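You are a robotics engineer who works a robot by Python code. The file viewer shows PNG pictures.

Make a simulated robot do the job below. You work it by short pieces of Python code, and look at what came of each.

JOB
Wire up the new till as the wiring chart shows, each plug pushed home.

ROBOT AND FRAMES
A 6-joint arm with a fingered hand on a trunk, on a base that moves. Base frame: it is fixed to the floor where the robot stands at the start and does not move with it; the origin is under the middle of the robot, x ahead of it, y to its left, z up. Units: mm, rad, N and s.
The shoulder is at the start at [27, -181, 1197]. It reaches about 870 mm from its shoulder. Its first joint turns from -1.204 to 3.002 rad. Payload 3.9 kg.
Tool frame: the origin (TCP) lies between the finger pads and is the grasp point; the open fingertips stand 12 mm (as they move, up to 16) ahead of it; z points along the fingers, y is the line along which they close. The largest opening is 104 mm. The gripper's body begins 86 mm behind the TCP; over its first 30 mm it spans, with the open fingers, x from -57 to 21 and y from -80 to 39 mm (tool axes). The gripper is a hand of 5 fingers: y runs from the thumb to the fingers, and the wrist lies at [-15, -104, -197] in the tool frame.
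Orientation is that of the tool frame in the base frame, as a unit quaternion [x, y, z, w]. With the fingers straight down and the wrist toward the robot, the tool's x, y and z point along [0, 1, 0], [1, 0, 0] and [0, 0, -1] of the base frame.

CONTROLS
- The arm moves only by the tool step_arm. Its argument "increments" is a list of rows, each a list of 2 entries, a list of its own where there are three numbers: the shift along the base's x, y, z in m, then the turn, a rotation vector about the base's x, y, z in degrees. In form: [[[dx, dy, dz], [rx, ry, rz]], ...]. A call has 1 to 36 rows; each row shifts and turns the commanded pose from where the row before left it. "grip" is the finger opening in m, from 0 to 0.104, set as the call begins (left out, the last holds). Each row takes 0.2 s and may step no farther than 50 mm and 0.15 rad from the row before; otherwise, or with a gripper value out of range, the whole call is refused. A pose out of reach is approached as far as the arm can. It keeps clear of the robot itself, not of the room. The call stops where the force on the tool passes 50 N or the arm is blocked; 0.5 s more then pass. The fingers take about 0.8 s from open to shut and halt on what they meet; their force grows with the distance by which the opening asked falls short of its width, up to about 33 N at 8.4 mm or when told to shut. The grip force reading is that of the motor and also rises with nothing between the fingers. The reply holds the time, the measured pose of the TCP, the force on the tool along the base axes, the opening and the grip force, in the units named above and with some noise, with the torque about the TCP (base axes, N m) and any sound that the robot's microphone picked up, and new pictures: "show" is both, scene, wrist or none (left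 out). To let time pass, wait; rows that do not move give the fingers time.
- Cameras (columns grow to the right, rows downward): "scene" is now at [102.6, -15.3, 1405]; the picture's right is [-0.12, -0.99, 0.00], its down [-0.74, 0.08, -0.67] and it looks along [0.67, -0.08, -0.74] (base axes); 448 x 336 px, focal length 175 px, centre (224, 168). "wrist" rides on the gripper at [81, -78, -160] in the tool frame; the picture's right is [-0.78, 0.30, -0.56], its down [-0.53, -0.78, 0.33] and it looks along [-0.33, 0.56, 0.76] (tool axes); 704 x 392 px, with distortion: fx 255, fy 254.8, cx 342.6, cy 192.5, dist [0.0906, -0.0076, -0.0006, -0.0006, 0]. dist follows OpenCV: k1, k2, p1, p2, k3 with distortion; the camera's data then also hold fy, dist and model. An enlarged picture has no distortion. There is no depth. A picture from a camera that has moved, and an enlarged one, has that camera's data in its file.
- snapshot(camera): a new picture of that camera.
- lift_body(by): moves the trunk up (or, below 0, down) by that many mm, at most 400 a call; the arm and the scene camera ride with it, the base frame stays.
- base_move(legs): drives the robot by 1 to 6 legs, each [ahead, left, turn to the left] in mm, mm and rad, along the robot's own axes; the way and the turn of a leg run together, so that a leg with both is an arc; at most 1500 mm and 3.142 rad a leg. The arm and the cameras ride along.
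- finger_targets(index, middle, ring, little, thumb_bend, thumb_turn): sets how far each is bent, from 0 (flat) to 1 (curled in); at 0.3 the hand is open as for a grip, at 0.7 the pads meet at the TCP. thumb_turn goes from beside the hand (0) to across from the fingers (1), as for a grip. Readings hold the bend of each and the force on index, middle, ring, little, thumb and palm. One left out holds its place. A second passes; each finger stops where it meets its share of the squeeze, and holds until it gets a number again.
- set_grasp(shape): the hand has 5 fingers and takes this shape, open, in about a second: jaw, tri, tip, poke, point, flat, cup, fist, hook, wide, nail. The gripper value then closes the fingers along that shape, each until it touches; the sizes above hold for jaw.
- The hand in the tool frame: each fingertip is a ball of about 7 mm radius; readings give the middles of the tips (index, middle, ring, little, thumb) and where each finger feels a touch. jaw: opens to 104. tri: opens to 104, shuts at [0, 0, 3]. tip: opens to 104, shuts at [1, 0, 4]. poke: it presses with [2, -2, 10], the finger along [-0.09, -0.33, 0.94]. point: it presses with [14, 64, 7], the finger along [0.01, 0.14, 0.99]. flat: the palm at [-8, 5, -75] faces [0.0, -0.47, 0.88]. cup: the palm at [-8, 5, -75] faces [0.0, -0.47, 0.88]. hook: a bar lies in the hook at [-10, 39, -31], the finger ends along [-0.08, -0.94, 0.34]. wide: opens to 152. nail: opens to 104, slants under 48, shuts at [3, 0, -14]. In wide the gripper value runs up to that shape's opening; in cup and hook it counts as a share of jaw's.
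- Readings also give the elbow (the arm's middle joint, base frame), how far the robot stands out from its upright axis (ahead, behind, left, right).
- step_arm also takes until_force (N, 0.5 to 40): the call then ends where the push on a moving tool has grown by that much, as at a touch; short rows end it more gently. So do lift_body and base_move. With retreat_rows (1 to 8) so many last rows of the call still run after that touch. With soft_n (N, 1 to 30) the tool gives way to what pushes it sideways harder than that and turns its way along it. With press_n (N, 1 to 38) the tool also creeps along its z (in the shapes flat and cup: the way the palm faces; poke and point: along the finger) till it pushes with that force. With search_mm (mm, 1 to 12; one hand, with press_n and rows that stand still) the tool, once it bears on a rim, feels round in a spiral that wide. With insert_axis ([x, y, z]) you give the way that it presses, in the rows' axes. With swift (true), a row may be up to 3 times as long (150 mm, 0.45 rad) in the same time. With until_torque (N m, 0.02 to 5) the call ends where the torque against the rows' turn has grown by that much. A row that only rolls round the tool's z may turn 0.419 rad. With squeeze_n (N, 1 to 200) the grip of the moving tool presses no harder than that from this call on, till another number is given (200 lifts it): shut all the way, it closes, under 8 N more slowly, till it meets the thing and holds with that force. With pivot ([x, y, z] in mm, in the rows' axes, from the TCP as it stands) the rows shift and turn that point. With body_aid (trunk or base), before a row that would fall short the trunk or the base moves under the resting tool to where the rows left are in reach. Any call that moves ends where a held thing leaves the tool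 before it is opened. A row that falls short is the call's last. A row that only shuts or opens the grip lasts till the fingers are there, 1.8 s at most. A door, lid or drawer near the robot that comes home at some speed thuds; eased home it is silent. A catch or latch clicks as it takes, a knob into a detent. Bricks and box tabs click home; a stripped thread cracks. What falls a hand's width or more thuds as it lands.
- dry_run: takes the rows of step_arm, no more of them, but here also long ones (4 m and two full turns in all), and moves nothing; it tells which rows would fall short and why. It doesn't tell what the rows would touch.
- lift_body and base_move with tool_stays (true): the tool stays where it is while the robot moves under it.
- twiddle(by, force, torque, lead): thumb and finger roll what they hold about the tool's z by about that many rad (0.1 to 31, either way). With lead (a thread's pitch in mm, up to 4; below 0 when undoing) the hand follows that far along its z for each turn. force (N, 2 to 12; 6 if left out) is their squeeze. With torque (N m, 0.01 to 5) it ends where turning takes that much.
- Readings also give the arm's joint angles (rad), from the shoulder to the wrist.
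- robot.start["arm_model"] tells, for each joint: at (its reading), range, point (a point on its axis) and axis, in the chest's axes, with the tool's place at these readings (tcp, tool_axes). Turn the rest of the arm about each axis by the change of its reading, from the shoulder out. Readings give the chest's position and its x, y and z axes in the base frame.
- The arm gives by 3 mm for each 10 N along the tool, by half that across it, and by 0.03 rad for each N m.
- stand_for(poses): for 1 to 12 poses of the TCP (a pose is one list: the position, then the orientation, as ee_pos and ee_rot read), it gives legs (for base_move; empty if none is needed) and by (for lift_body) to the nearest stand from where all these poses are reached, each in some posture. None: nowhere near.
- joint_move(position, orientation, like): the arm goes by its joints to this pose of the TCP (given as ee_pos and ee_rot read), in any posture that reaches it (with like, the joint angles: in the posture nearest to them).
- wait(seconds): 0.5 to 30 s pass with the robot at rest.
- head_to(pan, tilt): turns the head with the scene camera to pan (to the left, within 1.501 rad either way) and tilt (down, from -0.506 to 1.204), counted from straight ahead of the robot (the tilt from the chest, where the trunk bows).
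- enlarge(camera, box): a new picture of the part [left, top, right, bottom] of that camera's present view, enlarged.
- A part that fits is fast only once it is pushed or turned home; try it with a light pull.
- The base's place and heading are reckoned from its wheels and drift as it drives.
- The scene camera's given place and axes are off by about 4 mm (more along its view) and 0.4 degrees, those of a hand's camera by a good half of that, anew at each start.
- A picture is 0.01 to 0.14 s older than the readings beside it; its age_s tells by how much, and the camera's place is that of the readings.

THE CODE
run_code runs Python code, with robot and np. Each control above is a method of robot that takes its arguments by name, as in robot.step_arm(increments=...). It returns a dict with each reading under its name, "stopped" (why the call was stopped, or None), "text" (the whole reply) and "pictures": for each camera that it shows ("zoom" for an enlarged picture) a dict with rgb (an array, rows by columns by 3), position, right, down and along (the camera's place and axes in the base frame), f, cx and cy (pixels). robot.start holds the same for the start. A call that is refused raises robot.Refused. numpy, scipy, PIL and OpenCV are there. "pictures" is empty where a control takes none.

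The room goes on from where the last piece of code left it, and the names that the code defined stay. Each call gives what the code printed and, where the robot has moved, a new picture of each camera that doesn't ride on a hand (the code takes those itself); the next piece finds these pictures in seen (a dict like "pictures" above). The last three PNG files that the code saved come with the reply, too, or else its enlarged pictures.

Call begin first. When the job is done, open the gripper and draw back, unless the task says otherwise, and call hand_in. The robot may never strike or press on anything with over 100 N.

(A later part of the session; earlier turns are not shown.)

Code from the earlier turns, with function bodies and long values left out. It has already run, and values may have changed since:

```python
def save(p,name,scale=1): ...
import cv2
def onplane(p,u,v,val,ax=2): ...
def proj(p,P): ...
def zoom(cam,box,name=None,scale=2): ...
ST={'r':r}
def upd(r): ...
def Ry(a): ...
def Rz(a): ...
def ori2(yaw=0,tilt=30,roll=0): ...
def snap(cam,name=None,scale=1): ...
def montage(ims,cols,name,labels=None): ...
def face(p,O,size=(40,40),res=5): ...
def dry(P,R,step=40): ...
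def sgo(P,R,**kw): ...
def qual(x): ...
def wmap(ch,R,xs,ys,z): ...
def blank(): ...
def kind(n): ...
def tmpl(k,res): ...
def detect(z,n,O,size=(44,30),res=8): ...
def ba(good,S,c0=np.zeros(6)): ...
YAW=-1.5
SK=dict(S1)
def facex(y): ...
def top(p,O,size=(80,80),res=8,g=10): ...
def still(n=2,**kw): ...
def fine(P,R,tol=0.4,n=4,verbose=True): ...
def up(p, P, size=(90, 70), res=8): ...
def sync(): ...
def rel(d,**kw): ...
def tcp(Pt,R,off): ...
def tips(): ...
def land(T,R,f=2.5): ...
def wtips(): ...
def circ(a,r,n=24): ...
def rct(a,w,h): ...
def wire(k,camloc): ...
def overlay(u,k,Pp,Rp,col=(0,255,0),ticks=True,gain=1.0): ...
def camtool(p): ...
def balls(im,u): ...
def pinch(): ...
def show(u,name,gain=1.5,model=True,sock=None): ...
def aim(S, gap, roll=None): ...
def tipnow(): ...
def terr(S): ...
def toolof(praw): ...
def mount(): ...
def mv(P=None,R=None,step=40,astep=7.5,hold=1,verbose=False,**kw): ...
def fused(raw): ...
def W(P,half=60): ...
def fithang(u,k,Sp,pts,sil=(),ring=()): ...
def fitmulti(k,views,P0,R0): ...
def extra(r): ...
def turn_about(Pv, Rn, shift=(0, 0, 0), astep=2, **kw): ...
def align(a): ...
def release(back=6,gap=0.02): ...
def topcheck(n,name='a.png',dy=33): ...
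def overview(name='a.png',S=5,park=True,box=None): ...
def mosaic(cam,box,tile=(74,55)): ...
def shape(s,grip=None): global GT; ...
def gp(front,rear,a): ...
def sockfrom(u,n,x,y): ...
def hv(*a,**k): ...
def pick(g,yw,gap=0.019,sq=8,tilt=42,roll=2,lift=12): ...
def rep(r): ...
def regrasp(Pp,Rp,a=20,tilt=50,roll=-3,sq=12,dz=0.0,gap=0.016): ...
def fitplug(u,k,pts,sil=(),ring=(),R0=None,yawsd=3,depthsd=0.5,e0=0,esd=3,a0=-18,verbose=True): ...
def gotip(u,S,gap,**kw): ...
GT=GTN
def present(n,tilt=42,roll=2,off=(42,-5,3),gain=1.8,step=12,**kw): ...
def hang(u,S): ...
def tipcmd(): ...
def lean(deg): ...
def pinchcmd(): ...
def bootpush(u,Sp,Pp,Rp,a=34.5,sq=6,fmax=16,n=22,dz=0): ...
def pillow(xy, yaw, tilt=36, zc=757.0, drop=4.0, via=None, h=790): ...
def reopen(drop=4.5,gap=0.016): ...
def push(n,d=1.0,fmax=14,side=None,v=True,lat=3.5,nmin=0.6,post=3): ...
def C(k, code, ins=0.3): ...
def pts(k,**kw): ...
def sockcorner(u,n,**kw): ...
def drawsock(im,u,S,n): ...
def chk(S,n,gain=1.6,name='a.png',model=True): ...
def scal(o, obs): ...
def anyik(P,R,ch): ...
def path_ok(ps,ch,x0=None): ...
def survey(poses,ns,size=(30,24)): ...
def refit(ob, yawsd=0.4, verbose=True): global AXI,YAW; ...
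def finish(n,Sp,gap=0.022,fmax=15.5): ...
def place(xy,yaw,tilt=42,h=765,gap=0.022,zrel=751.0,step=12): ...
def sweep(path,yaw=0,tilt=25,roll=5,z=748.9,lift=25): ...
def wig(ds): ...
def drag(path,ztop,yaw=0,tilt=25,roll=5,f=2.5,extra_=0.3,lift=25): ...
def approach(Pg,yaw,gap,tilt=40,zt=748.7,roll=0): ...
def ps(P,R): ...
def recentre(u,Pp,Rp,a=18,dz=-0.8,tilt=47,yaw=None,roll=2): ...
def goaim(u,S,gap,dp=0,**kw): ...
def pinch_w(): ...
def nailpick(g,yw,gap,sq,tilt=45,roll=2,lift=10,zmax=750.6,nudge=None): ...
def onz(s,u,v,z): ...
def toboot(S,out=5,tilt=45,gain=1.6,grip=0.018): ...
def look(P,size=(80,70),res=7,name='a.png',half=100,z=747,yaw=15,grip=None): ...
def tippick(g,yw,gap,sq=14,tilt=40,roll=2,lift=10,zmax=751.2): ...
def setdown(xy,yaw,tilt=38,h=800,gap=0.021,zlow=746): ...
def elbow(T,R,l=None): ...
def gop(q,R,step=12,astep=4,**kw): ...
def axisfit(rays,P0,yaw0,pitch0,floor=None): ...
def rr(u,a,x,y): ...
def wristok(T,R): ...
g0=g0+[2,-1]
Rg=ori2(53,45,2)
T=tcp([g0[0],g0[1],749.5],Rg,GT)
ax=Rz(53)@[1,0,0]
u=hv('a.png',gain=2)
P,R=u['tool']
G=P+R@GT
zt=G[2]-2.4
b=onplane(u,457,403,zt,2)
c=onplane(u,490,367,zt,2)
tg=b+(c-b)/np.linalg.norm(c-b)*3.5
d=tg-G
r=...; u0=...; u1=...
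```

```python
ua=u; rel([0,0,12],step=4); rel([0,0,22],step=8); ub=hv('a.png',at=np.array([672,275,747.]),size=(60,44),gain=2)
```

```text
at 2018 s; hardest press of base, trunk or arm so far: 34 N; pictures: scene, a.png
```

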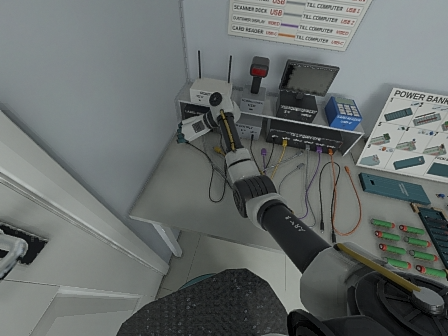

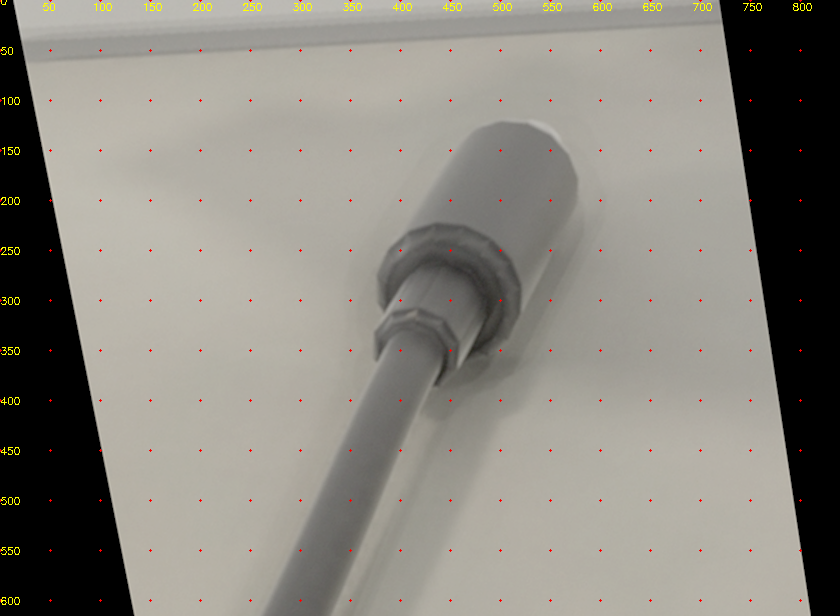

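```python
rays=[rr(ua,-36,457,403),rr(ua,-25,490,367),rr(ub,-36,416,348),rr(ub,-25,449,291),rr(ub,-1,517,181)]
Pp,Rp=axisfit(rays,[685,297,747],64,-5,741.5)
for a in (26,32,36): print(a,Pp-Rp[:,0]*a)
p=look([675,280],size=(80,80),res=9,half=110)
```

```text
[685.1 299.5 746.3  64.5  -1.7] [ 0.4  0.1  0.5  1.1 -0.   0.8 -1.  -0.2 -0.8 -0.4 -0.1 -0.3 -0.1  0.2  0.5 -0.8]
26 [673.95 276.01 747.06]
32 [671.37 270.6  747.23]
36 [669.65 266.99 747.35]
at 2021 s; hardest press of base, trunk or arm so far: 34 N; pictures: scene, a.png
```

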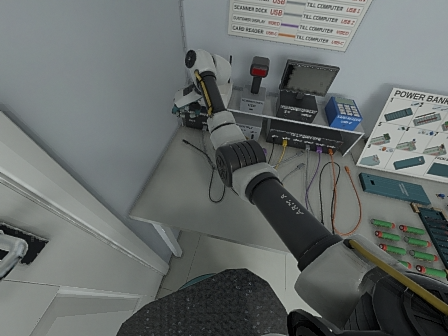

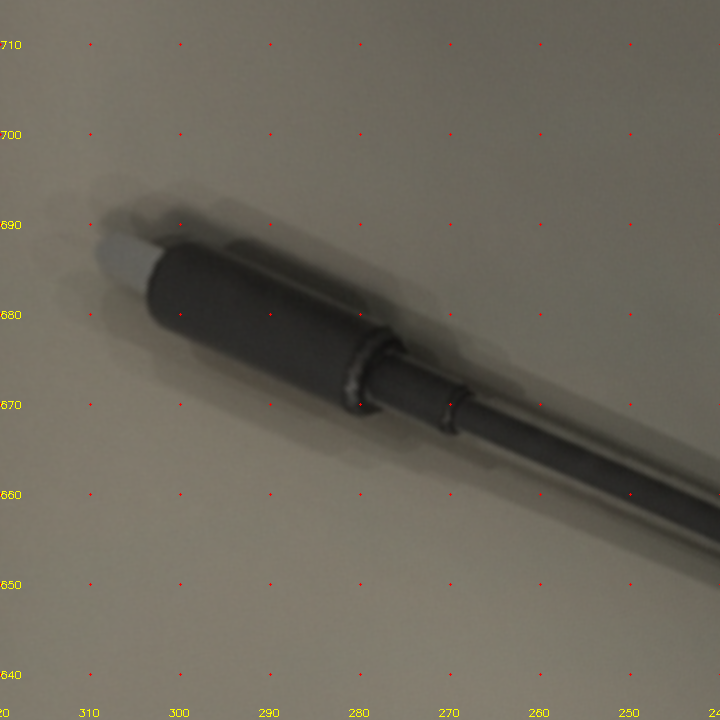

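```python
g=np.array([671.2,271.0]); Rg=ori2(56,45,2); T=tcp([g[0],g[1],749.5],Rg,GT); print(wristok(T,Rg),elbow(T,Rg))
gop([g[0],g[1],800],Rg,grip=0.016); gop([g[0],g[1],766],Rg,step=10); mv(T+[0,0,14],Rg); land(T,Rg)
r=still(4,press_n=3,insert_axis=[0,0,-1]); rep(r); u0=hv()
r=still(9,grip=0.0,squeeze_n=10,press_n=3,insert_axis=[0,0,-1]); rep(r); u1=hv()
sync(); r=rel([0,0,10],step=3); rep(r); u2=hv()
montage([show(x,None,model=False,gain=2) for x in (u0,u1,u2)],2,'a.png')
```

```text
(np.True_, array([696., 114., 888.]), 71) (0.95, 895)
landed [-0.76 -0.58 -1.91] tips [657.88 279.28 747.78] [683.19 262.79 747.57]
pos [676.4, 282.4, 739.4] F [0.37, -0.06, 2.25] gap 16.9 ff [0.1, 0.0, 0.0, 0.0, 2.6] mid [670.6  272.   747.51] touch: [-, -, -, -, [7.9, -11.2, -7.4]] ['hardest press of base, trunk or arm so far: 34 N']
pos [674.7, 282.7, 740.8] F [-0.78, 0.59, 3.25] gap 1.2 ff [8.7, 0.0, 0.1, 0.1, 6.1] mid [669.39 271.19 749.19] touch: [[4.3, 1.1, -10.1], -, -, -, [2.9, -5.7, -13.2]] ['hardest press of base, trunk or arm so far: 34 N']
pos [676.4, 282.8, 748.1] F [0.0, 0.0, -0.7] gap 0.7 ff [3.3, 0.1, 0.0, 0.0, 3.6] mid [671.77 271.05 755.3 ] touch: [[5.1, 1.3, -12.0], -, -, -, [4.9, -4.6, -12.2]] ['hardest press of base, trunk or arm so far: 34 N']
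at 2035 s; hardest press of base, trunk or arm so far: 34 N; pictures: scene, a.png
```

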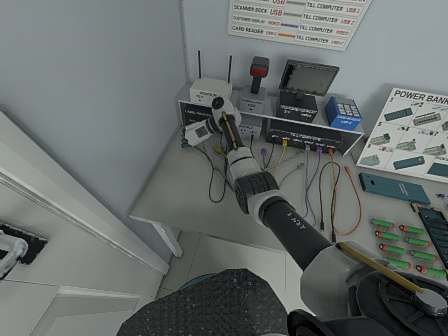

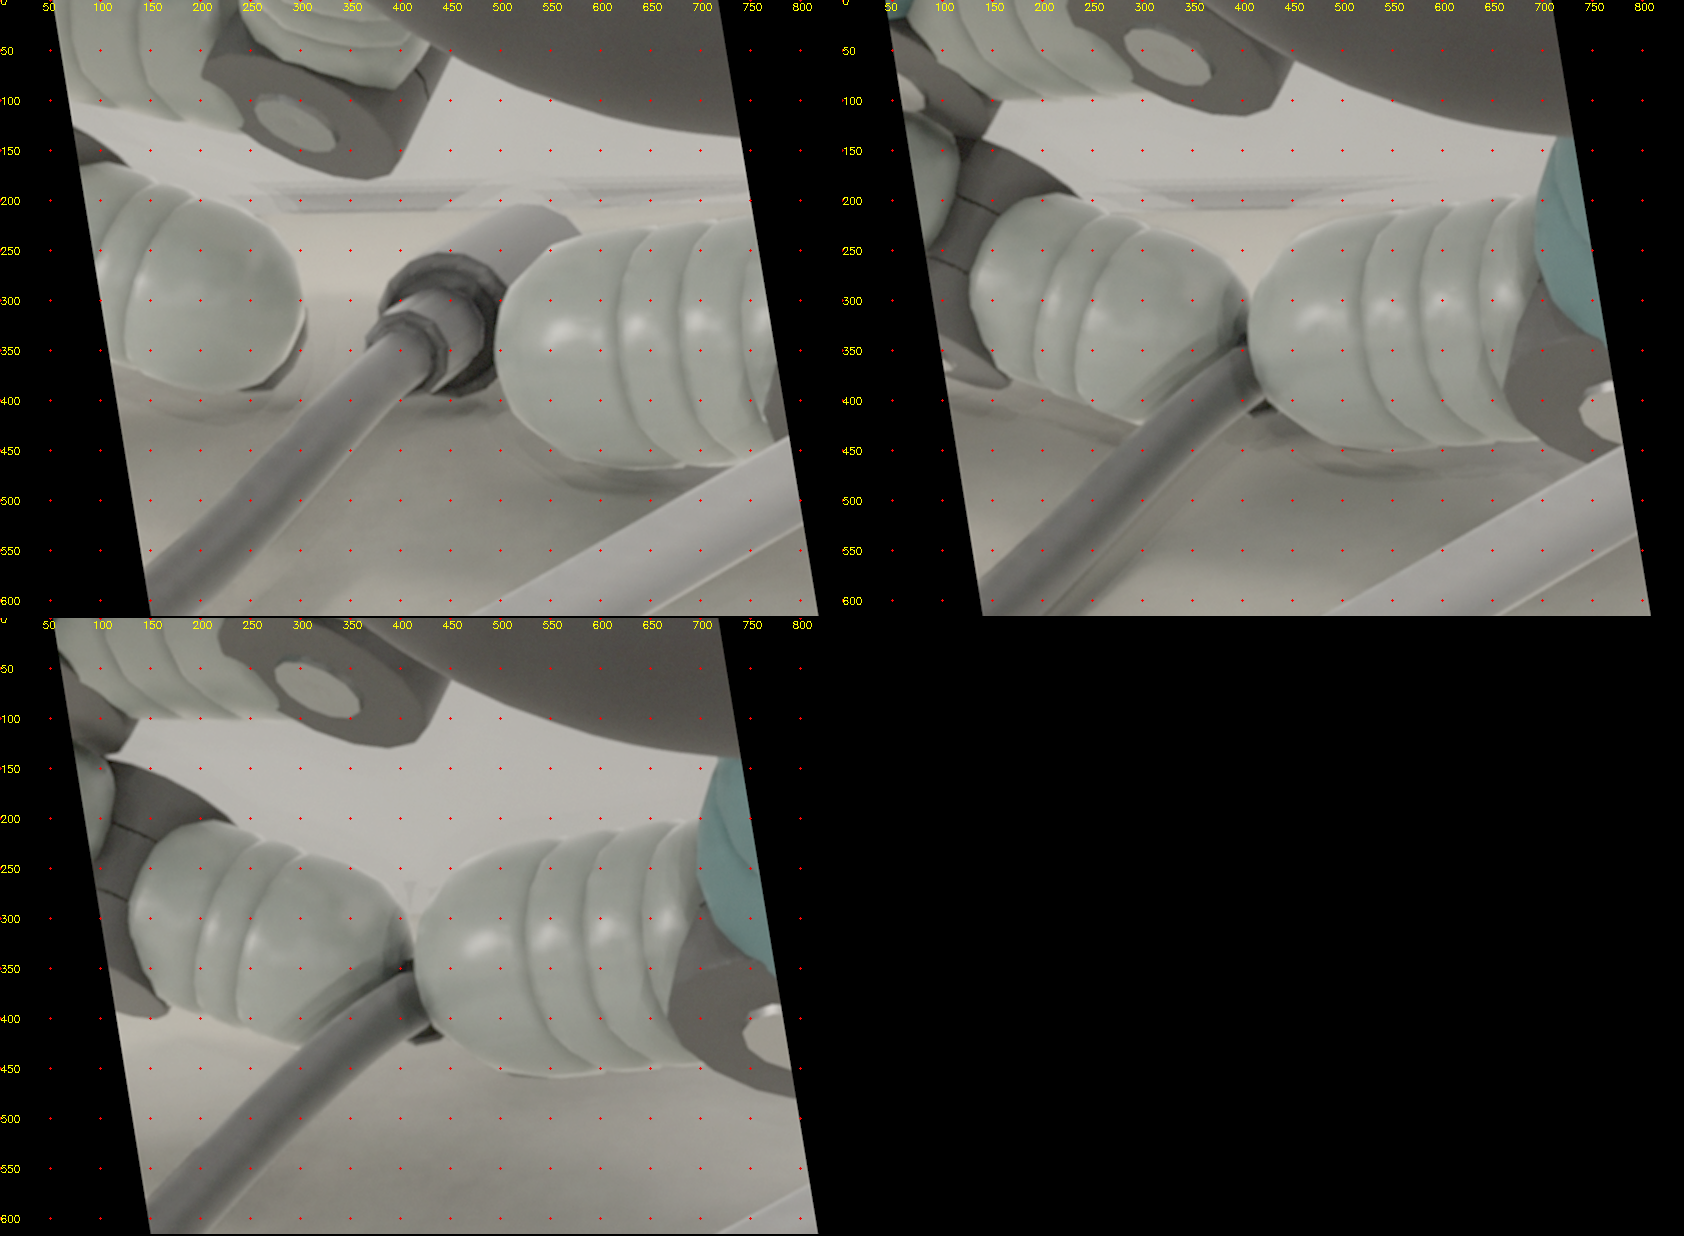

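```python
r=rel([0,0,12],step=4); rep(r)
R1=ori2(25,45,2); r=gop([690,275,772],R1,step=6,astep=4); rep(r)
R1=ori2(YAW,45,2); print(elbow(tcp([712,281,772],R1,GT),R1)); r=gop([712,281,772],R1,step=6,astep=4); rep(r)
u=hv('b.png',gain=2,sock='P24',size=(76,56),res=11)
s=snap('scene'); c=proj(s,[730,282,770])[0]; z=zoom('scene',[int(c[0])-20,int(c[1])-15,int(c[0])+20,int(c[1])+15]); save(dict(rgb=cv2.resize(np.clip(255*(z['rgb']/255.)**0.55,0,255).astype(np.uint8),None,fx=2,fy=2)),'a.png')
```

```text
pos [676.7, 280.3, 760.4] F [-0.4, 0.0, -0.2] gap 0.7 ff [3.3, 0.0, 0.0, 0.1, 3.6] mid [672.07 268.55 767.6 ] touch: [[5.2, 1.0, -12.2], -, -, -, [4.5, -5.3, -12.5]] ['hardest press of base, trunk or arm so far: 34 N']
pos [701.9, 281.9, 766.0] F [1.4, 0.2, 0.2] gap 0.7 ff [3.1, 0.0, 0.0, 0.1, 3.6] mid [691.83 274.41 773.33] touch: [[5.0, 1.4, -12.2], -, -, -, [5.1, -5.0, -13.5]] ['hardest press of base, trunk or arm so far: 34 N']
(1.26, 847)
pos [724.7, 281.9, 764.2] F [0.1, 0.0, -0.5] gap 0.7 ff [3.0, 0.1, 0.1, 0.0, 3.5] mid [712.02 279.4  771.37] touch: [[4.4, 1.1, -12.0], -, -, -, [5.5, -4.7, -12.7]] ['hardest press of base, trunk or arm so far: 34 N']
at 2041 s; hardest press of base, trunk or arm so far: 34 N; pictures: scene, b.png, a.png
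```

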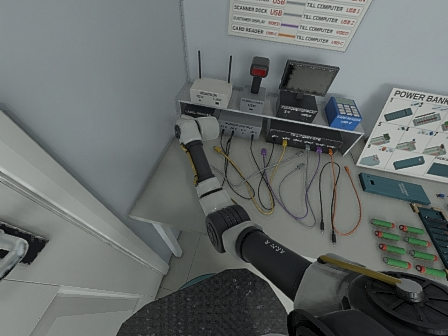

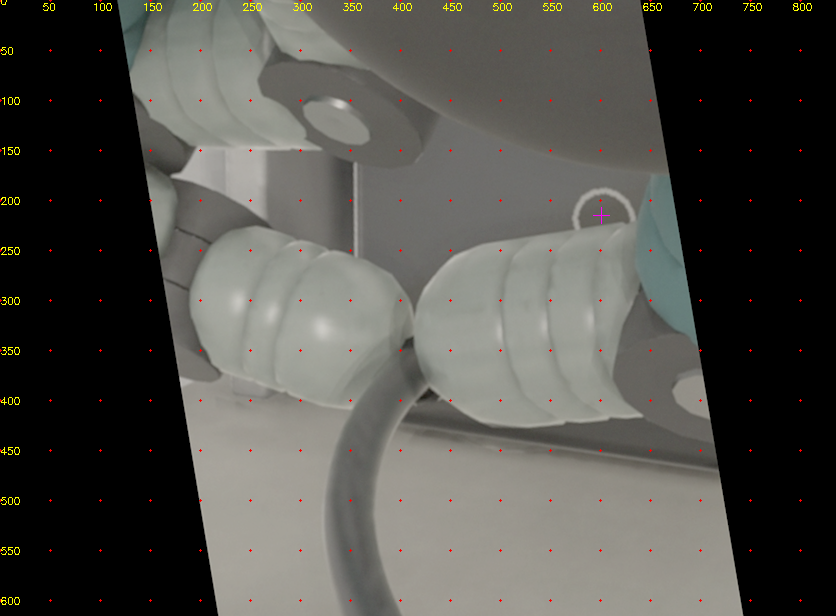

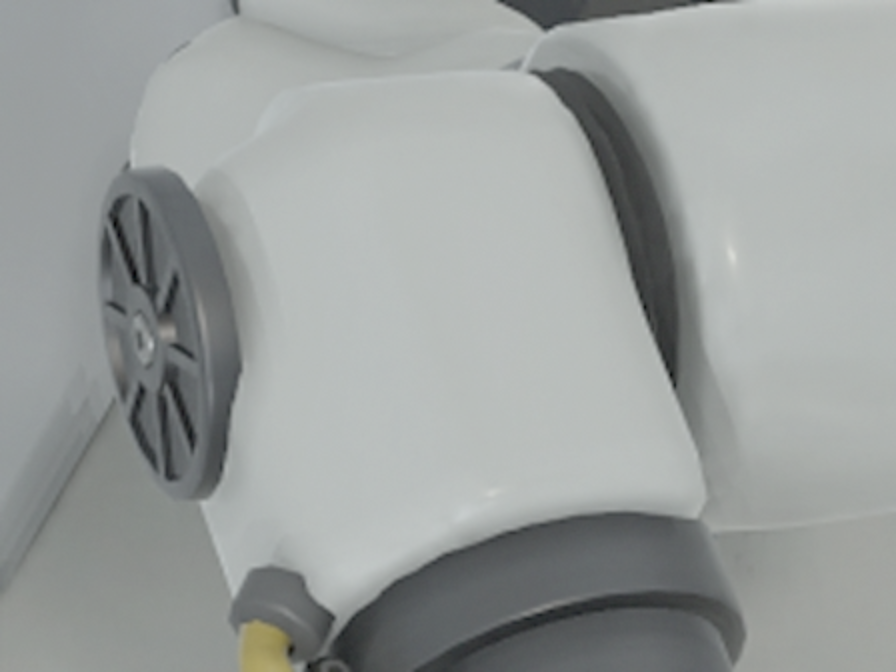

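```python
r=still(2); print(r['text'])
p=robot.snapshot(camera='wrist')['pictures']['wrist']; save(p,'w.png')
p=robot.snapshot(camera='scene')['pictures']['scene']; save(p,'s.png')
```

```text
time_s: 2041.2
ee_pos: [724.6, 282.0, 764.4]
ee_rot: [0.019, 0.924, 0.011, 0.383]
wrist_force: [0.8, -0.9, -0.3]
mean force: [0.07, -0.1, -0.6]
wrist_torque: [-0.05, 0.01, 0.0]
finger_gap: 0.7
gripper_force: 4.7
shape: nail
bend: [0.76, 0.99, 1.0, 1.0, 0.5, 1.0]
finger forces: [3.1, 0.0, 0.1, 0.0, 3.4, 0.0]
fingertips: [[4.0, 5.5, -12.7], [-7.9, -1.6, -57.3], [-24.7, -5.4, -64.4], [-36.8, -6.0, -68.7], [3.6, -10.7, -15.4]]
touch: [[4.8, 0.7, -12.3], -, -, -, [5.1, -5.1, -12.7]]
joint angles: [0.831, -0.183, 0.0, 1.265, 0.061, -0.948, -1.243]
elbow: [309.8, 56.5, 846.8]
joints allow a turn about the tool's z of: [0.698, -1.222]
trunk travel left (down, up): [-200.0, 257.0]
robot x, y, heading: [7.1, 16.0, 0.538]
stands out: [769.0, 306.0, 284.0, 284.0]
chest position: [27.9, 23.0, 1093.5]
chest axes: [[0.8448, 0.5058, -0.1748], [-0.5134, 0.8581, 0.0015], [0.1508, 0.0885, 0.9846]]
head pan, tilt: [-0.374, 0.742]
hardest press of base, trunk or arm so far: 34 N
at 2041 s; hardest press of base, trunk or arm so far: 34 N; pictures: scene, w.png, s.png
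```

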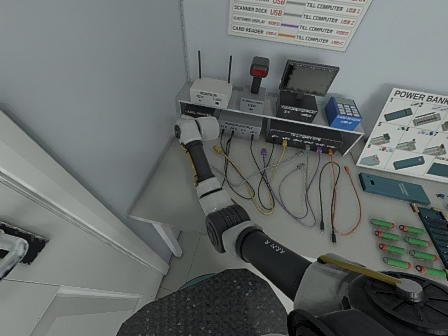

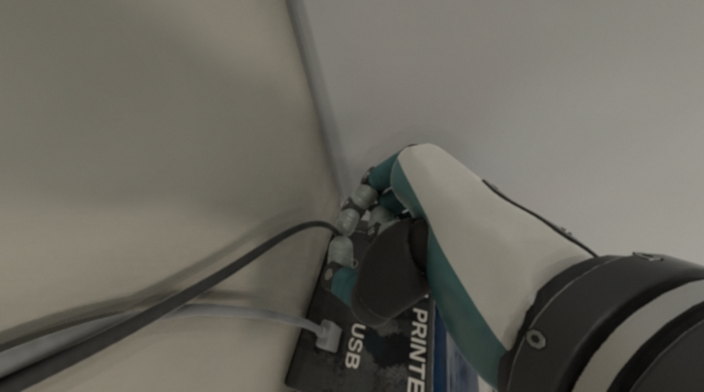

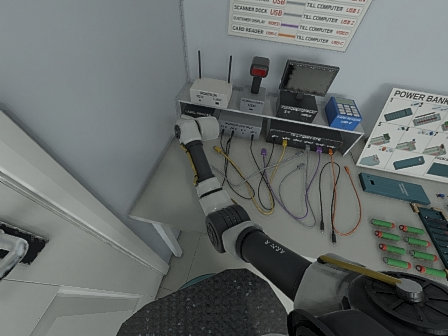

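```python
u=hv(); im=drawsock(show(u,None,model=False,gain=2.2),u,SK['P24'],'P24'); save(dict(rgb=im),'a.png'); print(u['position'])
```

```text
[551.6  205.44 819.21]
at 2042 s; hardest press of base, trunk or arm so far: 34 N; pictures: scene, a.png
```

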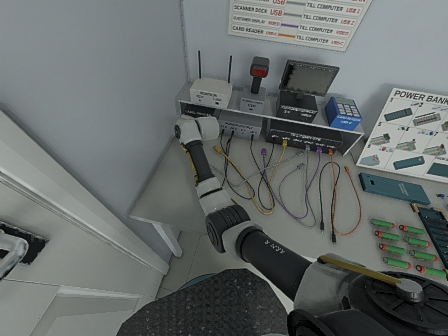

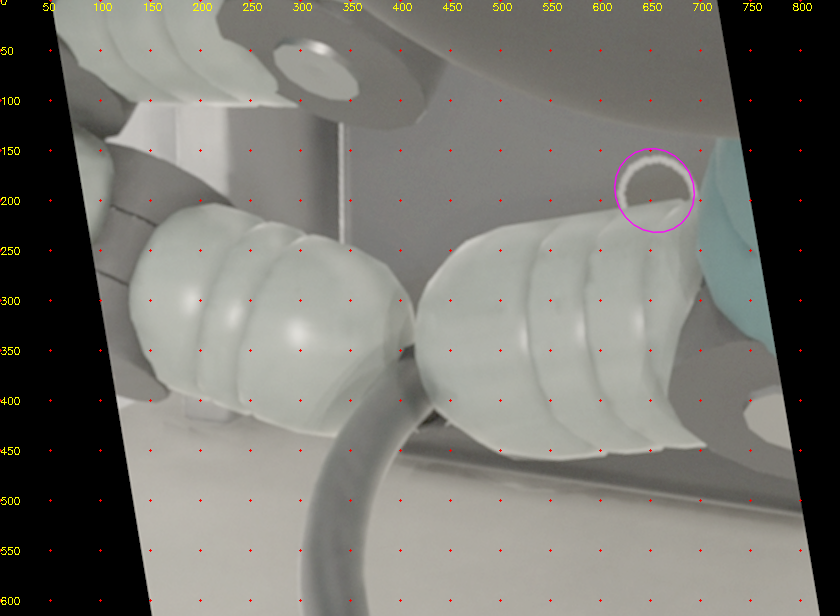

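```python
for tl in (30,33,36,40,45):
    R=ori2(YAW,tl,2)
    for q in ([742,284,772],[705,280,749]):
        T=tcp(q,R,GT); print(tl,q,dry(T,R)[:60],elbow(T,R),wristok(T,R))
    # where would plug front appear relative to the thumb
    cam=R@(np.array([81,-78,-160.])-GT); print('  cam rel',cam.round())
```

```text
30 [742, 284, 772] every row is in reach (0.94, 905) (np.True_, array([663., 177., 935.]), 105)
30 [705, 280, 749] every row is in reach (1.14, 866) (np.True_, array([626., 173., 912.]), 142)
  cam rel [-142.  -76.   84.]
33 [742, 284, 772] every row is in reach (0.98, 896) (np.True_, array([655., 178., 931.]), 114)
33 [705, 280, 749] every row is in reach (1.17, 860) (np.True_, array([618., 174., 908.]), 151)
  cam rel [-147.  -76.   77.]
36 [742, 284, 772] every row is in reach (1.02, 887) (np.True_, array([646., 178., 927.]), 122)
36 [705, 280, 749] every row is in reach (1.2, 854) (np.True_, array([609., 174., 904.]), 159)
  cam rel [-151.  -75.   69.]
40 [742, 284, 772] every row is in reach (1.07, 878) (np.True_, array([636., 179., 920.]), 133)
40 [705, 280, 749] every row is in reach (1.23, 847) (np.True_, array([599., 175., 897.]), 170)
  cam rel [-155.  -75.   59.]
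45 [742, 284, 772] every row is in reach (1.11, 867) (np.True_, array([623., 179., 910.]), 146)
45 [705, 280, 749] every row is in reach (1.26, 839) (np.True_, array([586., 175., 887.]), 183)
  cam rel [-160.  -74.   45.]
at 2042 s; hardest press of base, trunk or arm so far: 34 N; pictures: scene
```

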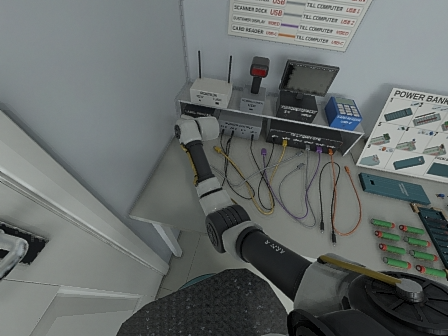

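```python
R=ori2(YAW,34,2)
r=gop([708,279,766],R,step=4,astep=2.5); rep(r); u0=hv()
r=gop([708,279,755],R,step=2); rep(r); u1=hv()
r=mv(tcp([708,279,747],R,GT),R,step=1.5,until_force=2.0); rep(r); u2=hv()
montage([show(x,None,model=False,gain=2.0) for x in (u0,u1,u2)],2,'a.png')
```

```text
pos [719.3, 280.0, 756.3] F [-0.5, -0.3, 0.6] gap 0.7 ff [3.0, 0.1, 0.0, 0.0, 3.4] mid [708.2  277.47 765.73] touch: [[4.9, 1.5, -12.4], -, -, -, [4.9, -5.0, -12.9]] ['hardest press of base, trunk or arm so far: 34 N']
pos [719.1, 280.8, 743.3] F [-0.3, 0.7, 0.0] gap 0.7 ff [3.2, 0.0, 0.1, 0.1, 3.5] mid [708.06 278.11 752.76] touch: [[3.6, 1.1, -10.7], -, -, -, [5.8, -5.0, -13.0]] ['hardest press of base, trunk or arm so far: 34 N']
pos [719.7, 281.1, 738.2] F [-1.1, 0.1, 1.3] gap 0.6 ff [4.8, 0.0, 0.0, 0.0, 4.3] mid [710.01 278.57 748.09] touch: [[2.8, 1.2, -9.7], -, -, -, [2.8, -5.0, -11.9]] ['hardest press of base, trunk or arm so far: 34 N', "stopped in row 6: the force on the tool changed by as much as was asked; the commanded pose now lies on the row's line, as far along as the tool got"]
at 2048 s; hardest press of base, trunk or arm so far: 34 N; pictures: scene, a.png
```

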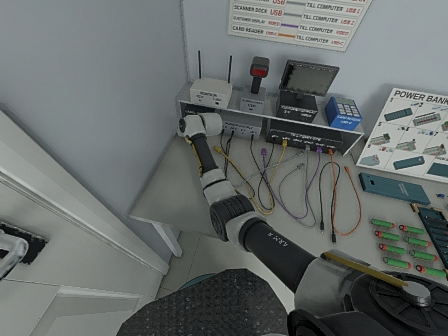

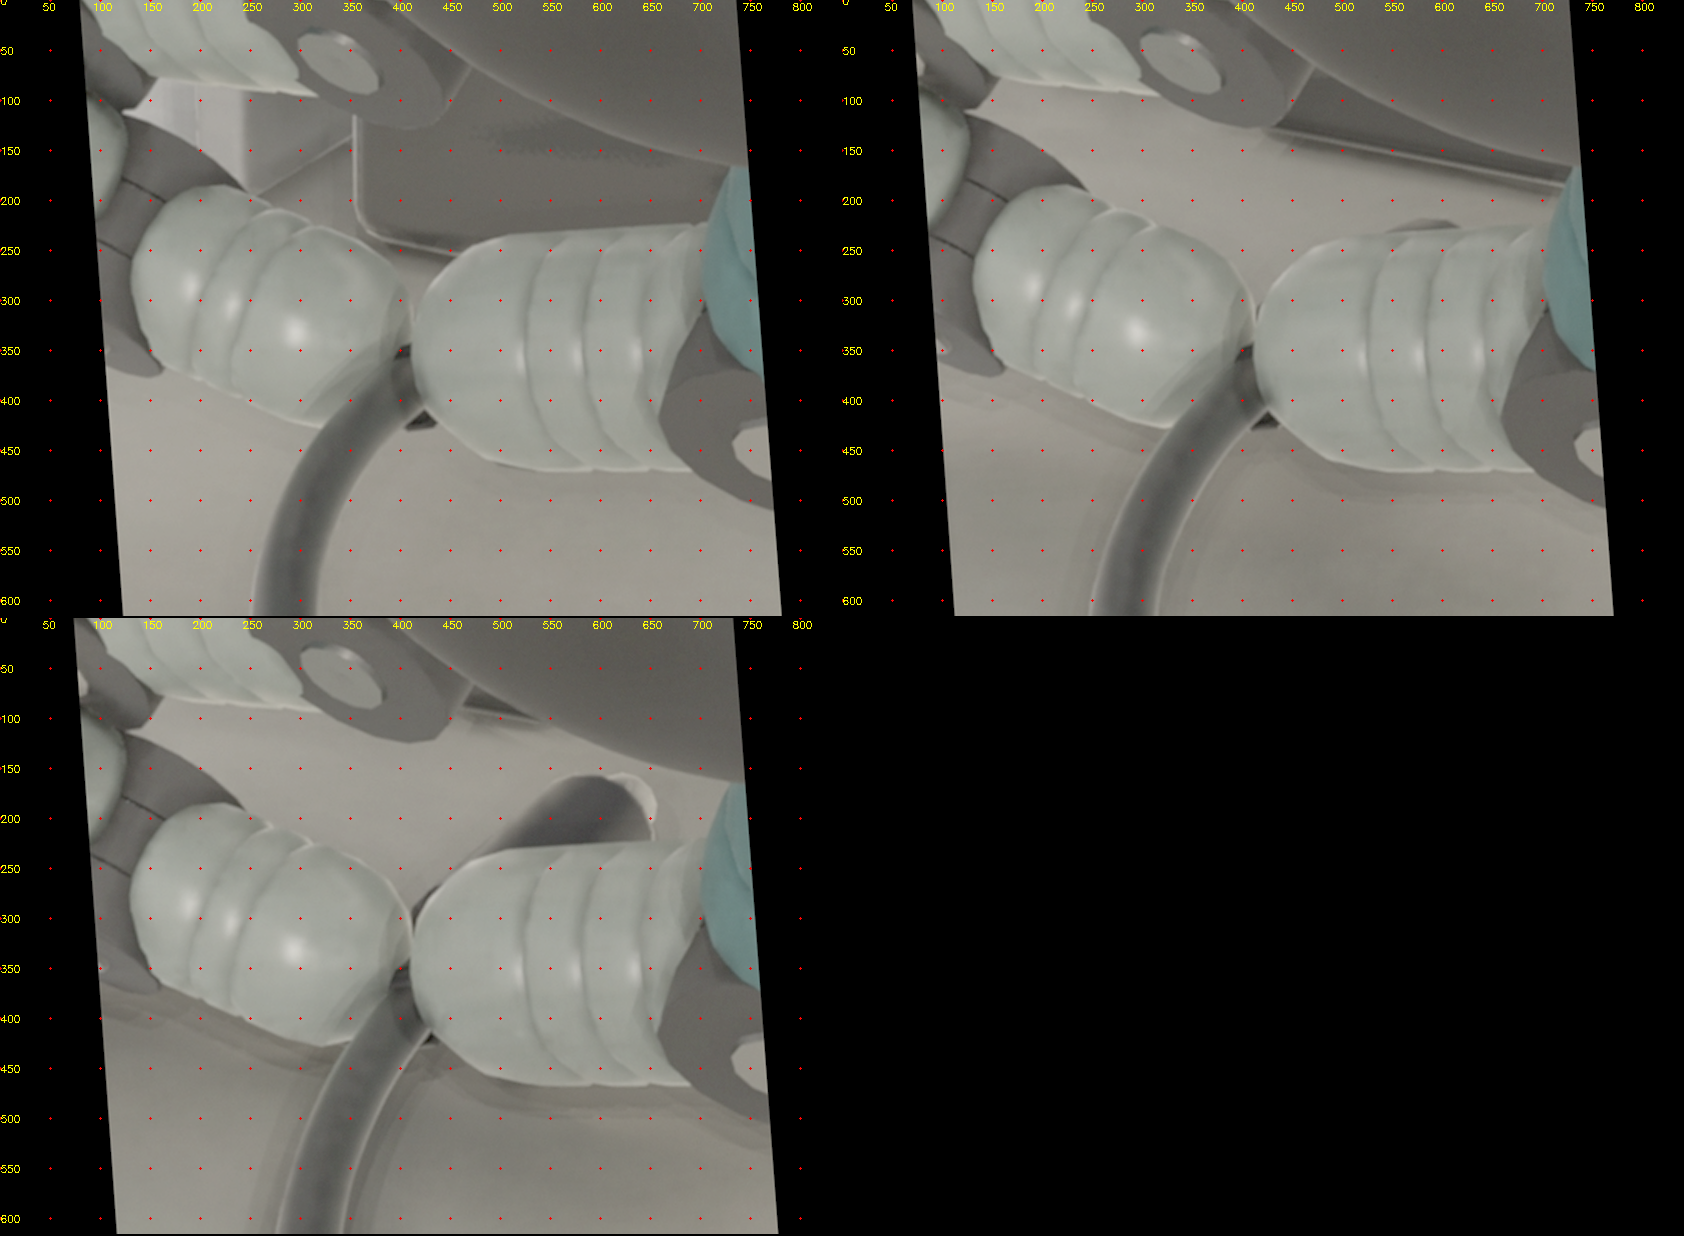

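```python
u2b=u2
r=gop([710,279,757],R,step=2); rep(r); u0=hv()
r=gop([712,282,772],R,step=3); rep(r); u1=hv()
montage([drawsock(show(x,None,model=False,gain=2.0),x,SK['P24'],'P24') for x in (u0,u1)],2,'a.png')
```

```text
pos [720.3, 279.5, 746.2] F [-0.5, 0.4, 0.1] gap 0.3 ff [3.0, 0.1, 0.0, 0.0, 3.4] mid [710.61 276.97 756.09] touch: [[4.1, 1.2, -11.8], -, -, -, [6.3, -5.3, -13.0]] ['hardest press of base, trunk or arm so far: 34 N']
pos [722.1, 282.8, 763.2] F [0.2, -0.4, -1.3] gap 0.3 ff [3.1, 0.1, 0.1, 0.1, 3.3] mid [712.38 280.35 773.08] touch: [[4.8, 0.9, -11.6], -, -, -, [5.4, -4.5, -12.8]] ['hardest press of base, trunk or arm so far: 34 N']
at 2052 s; hardest press of base, trunk or arm so far: 34 N; pictures: scene, a.png
```

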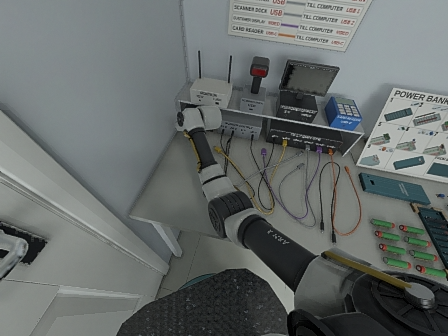

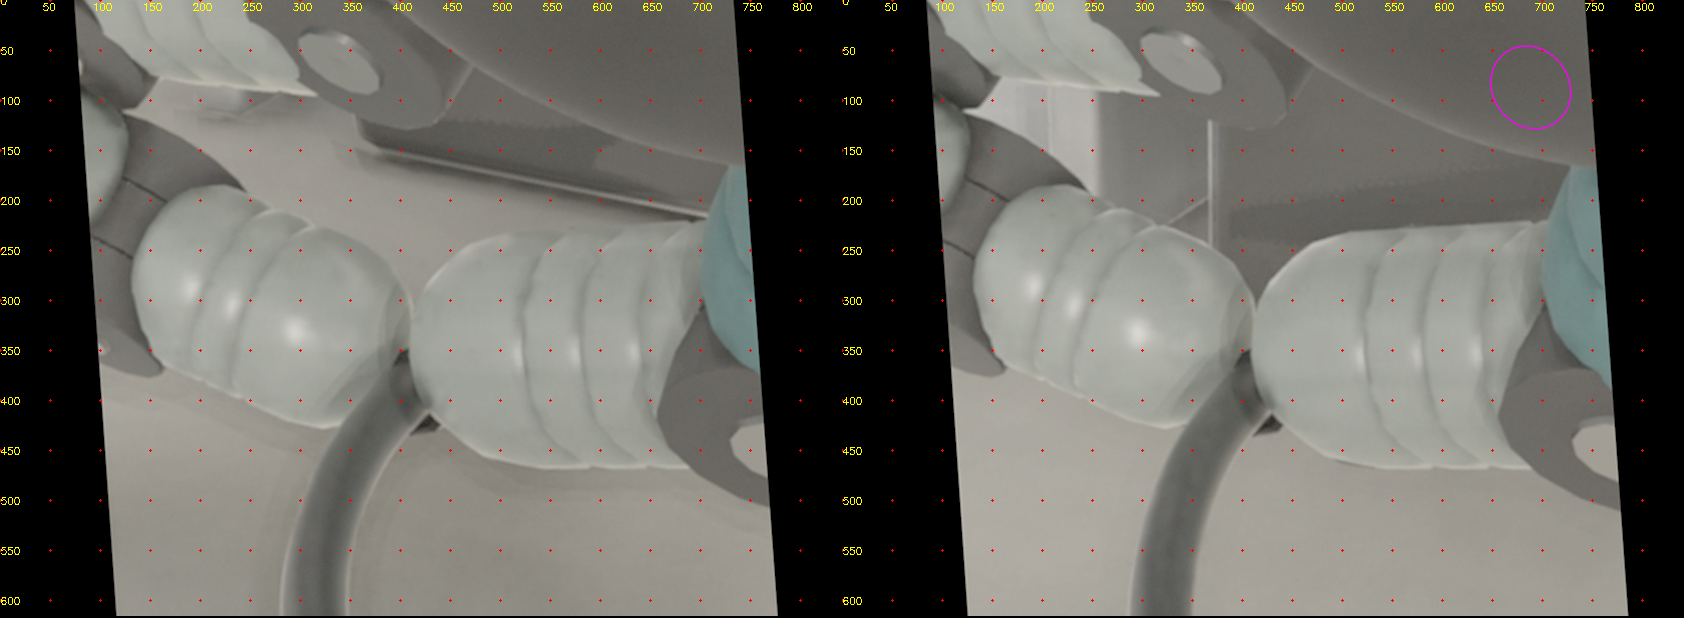

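```python
Pp,Rp=fitplug(u2b,'dc',[],sil=[(490,225),(545,176),(423,295)],ring=[(0,5.4,590,157),(0,5.4,628,176),(0,5.4,648,212),(9,2.75,625,157),(9,2.75,650,177),(9,2.75,656,200)],a0=-33,e0=1.5,esd=1,yawsd=10,depthsd=0.7)
im=show(u2b,'a.png',gain=2.0)
```

```text
plug front [743.44 279.43 743.79] ypr [ 4.92 -1.3   2.02] pinch in plug [-34.29   1.59   4.03] res [ 0.5 -0.4 -1.4  1.   0.2 -0.8  0.  -0.5  0.6]
at 2052 s; hardest press of base, trunk or arm so far: 34 N; pictures: a.png
```

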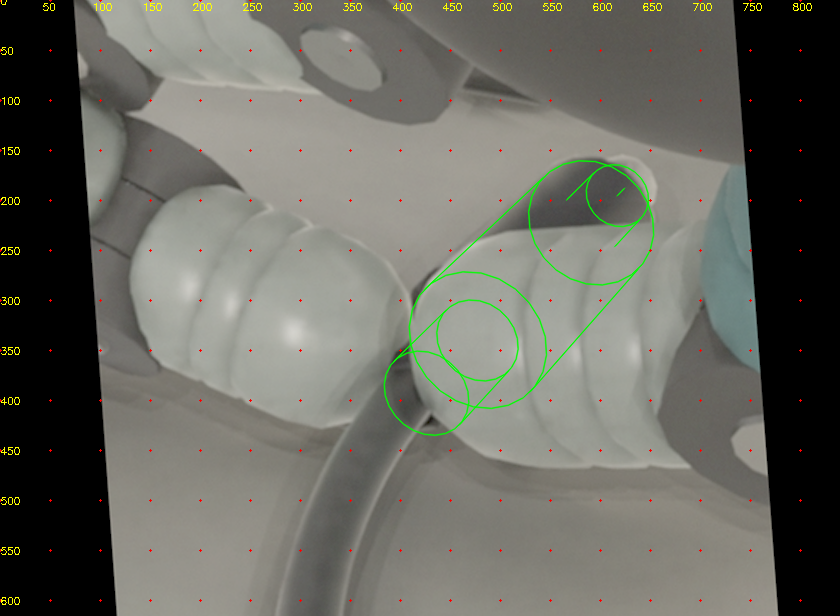

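```python
R=ori2(YAW+2,33,2)
r=gop([700,277,756],R,step=4,astep=2.5)
r=mv(tcp([700,277,747],R,GT),R,step=1.5,until_force=2.0); rep(r); u0=hv()
r=still(5,grip=0.009); rep(r); u1=hv()
montage([show(x,None,model=False,gain=2.0) for x in (u0,u1)],2,'a.png')
```

```text
pos [710.4, 279.0, 738.4] F [-0.8, 0.4, 0.7] gap 0.7 ff [4.2, 0.1, 0.0, 0.1, 3.8] mid [700.62 276.65 748.84] touch: [[3.0, 0.7, -11.1], -, -, -, [4.2, -4.6, -12.9]] ['hardest press of base, trunk or arm so far: 34 N', "stopped in row 7: the force on the tool changed by as much as was asked; the commanded pose now lies on the row's line, as far along as the tool got"]
pos [710.8, 278.7, 738.4] F [-0.02, 0.14, 0.29] gap 10.3 ff [0.1, 0.1, 0.1, 0.0, 0.0] mid [700.82 278.54 749.2 ]  ['hardest press of base, trunk or arm so far: 34 N']
at 2058 s; hardest press of base, trunk or arm so far: 34 N; pictures: scene, a.png
```

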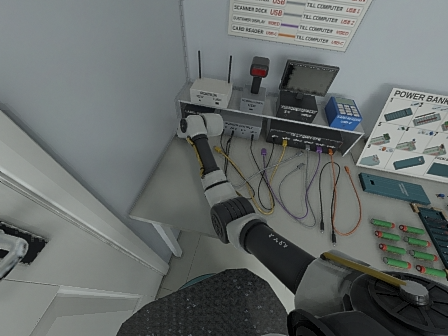

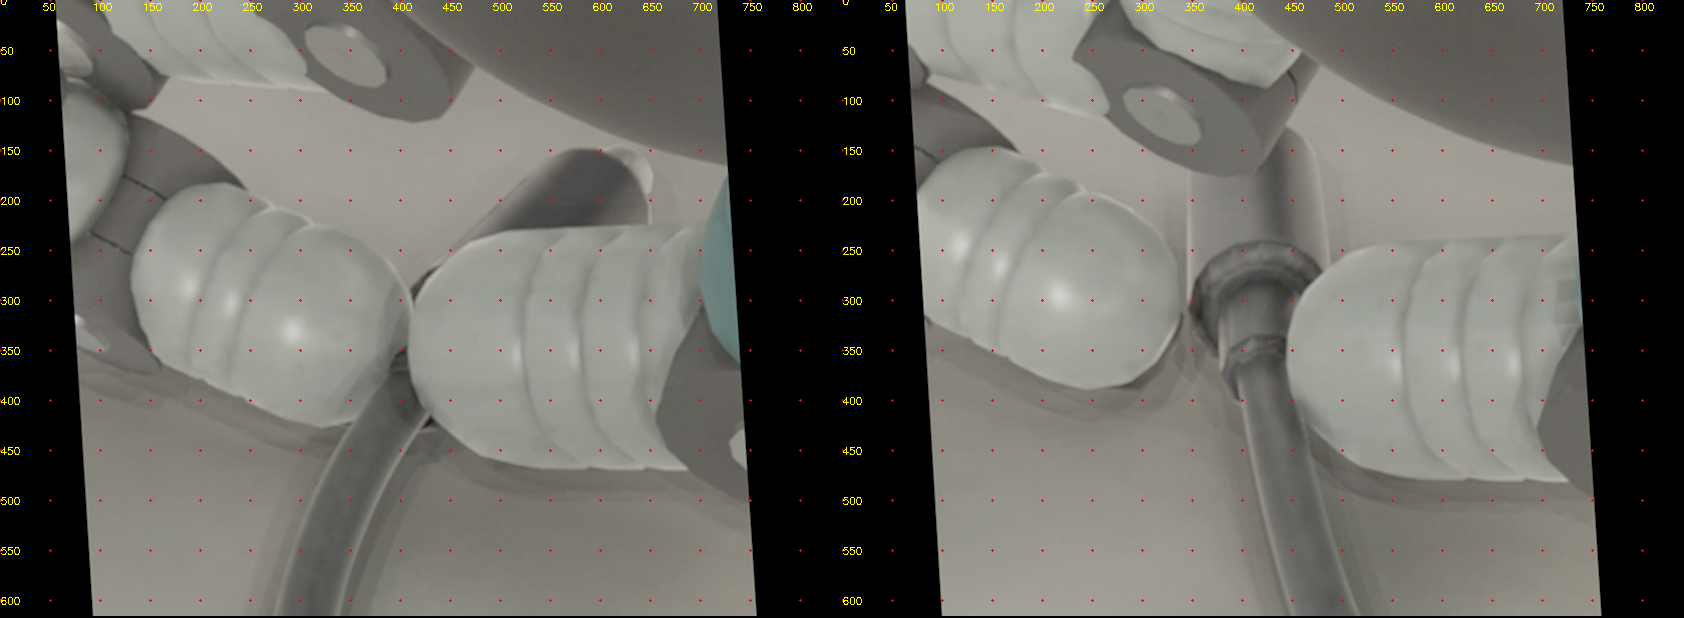

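```python
r=still(4,press_n=2.5,insert_axis=[0,0,-1]); rep(r); u0=hv()
r=still(7,grip=0.0,squeeze_n=12,press_n=2.5,insert_axis=[0,0,-1]); rep(r); u1=hv()
sync(); r=rel([0,0,10],step=3); rep(r); u2=hv()
montage([show(x,None,model=False,gain=2.0) for x in (u0,u1,u2)],2,'a.png')
```

```text
pos [711.6, 278.3, 737.8] F [0.0, 0.18, 1.59] gap 10.3 ff [1.3, 0.0, 0.0, 0.0, 1.5] mid [701.79 277.29 748.55] touch: [[6.6, 8.0, -6.7], -, -, -, [8.2, -8.0, -8.5]] ['hardest press of base, trunk or arm so far: 34 N']
pos [711.2, 278.1, 738.2] F [0.09, 0.71, 2.67] gap 2.8 ff [11.2, 0.0, 0.0, 0.1, 8.7] mid [700.29 275.9  749.34] touch: [[2.2, 2.4, -8.2], -, -, -, [1.9, -4.5, -9.2]] ['hardest press of base, trunk or arm so far: 34 N']
pos [710.2, 277.4, 748.5] F [0.2, 0.5, -0.4] gap 1.7 ff [5.1, 0.0, 0.1, 0.1, 5.1] mid [700.33 276.31 757.98] touch: [[-0.6, 2.7, -7.7], -, -, -, [0.3, -4.1, -10.3]] ['hardest press of base, trunk or arm so far: 34 N']
at 2064 s; hardest press of base, trunk or arm so far: 34 N; pictures: scene, a.png
```

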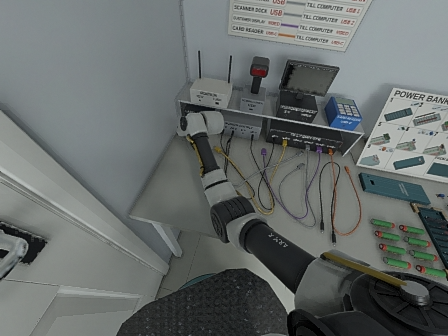

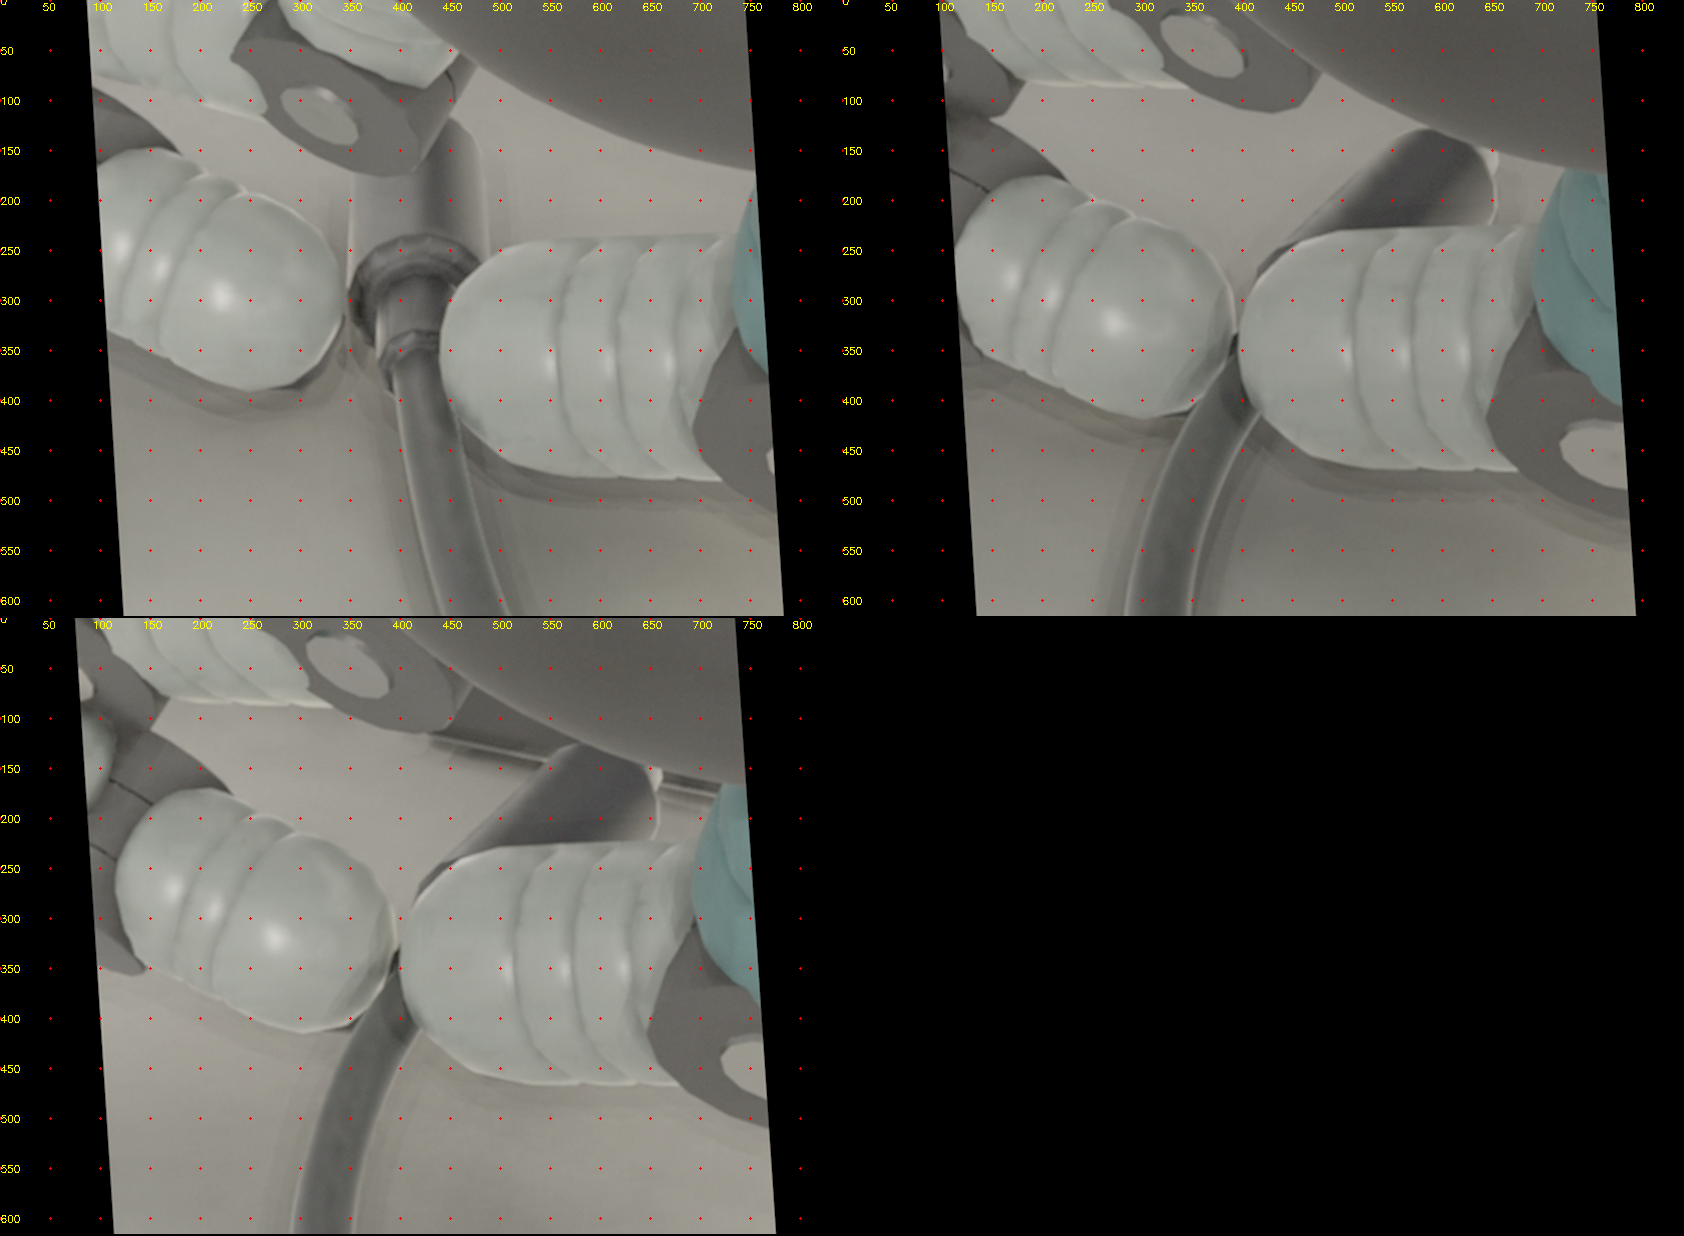

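```python
print('rear centre on table',onplane(u0,418,305,746.9),'boot end',onplane(u0,420,372,746.9),'pinch',u0['tool'][0]+u0['tool'][1]@u0['mid'])
Pp,Rp=fitplug(u1,'dc',[],sil=[(470,225),(560,145),(430,262)],ring=[(0,5.4,585,128),(0,5.4,635,147),(0,5.4,655,200),(9,2.75,657,160)],a0=-34,e0=1.5,esd=1.5,yawsd=10,depthsd=0.7)
i1=show(u1,None,gain=2.0)
R=ori2(YAW,33,2)
r=gop([722,274,774],R,step=4,astep=2); rep(r); u3=hv()
montage([i1,drawsock(show(u3,None,model=False,gain=2.2),u3,SK['P24'],'P24')],2,'a.png')
```

```text
rear centre on table [708.18 279.14 746.9 ] boot end [698.57 273.65 746.9 ] pinch [701.8  277.68 749.13]
plug front [740.15 279.96 743.53] ypr [ 6.96 -2.06  2.16] pinch in plug [-40.88   0.99   3.84] res [-0.4 -1.3 -0.4  1.5  0.7 -1.  -0.8]
pos [733.3, 275.1, 761.1] F [0.1, 0.8, -1.7] gap 1.7 ff [5.2, 0.1, 0.0, 0.0, 5.1] mid [723.15 273.61 770.95] touch: [[-0.1, 1.8, -8.0], -, -, -, [1.5, -4.3, -10.0]] ['hardest press of base, trunk or arm so far: 34 N']
at 2066 s; hardest press of base, trunk or arm so far: 34 N; pictures: scene, a.png
```

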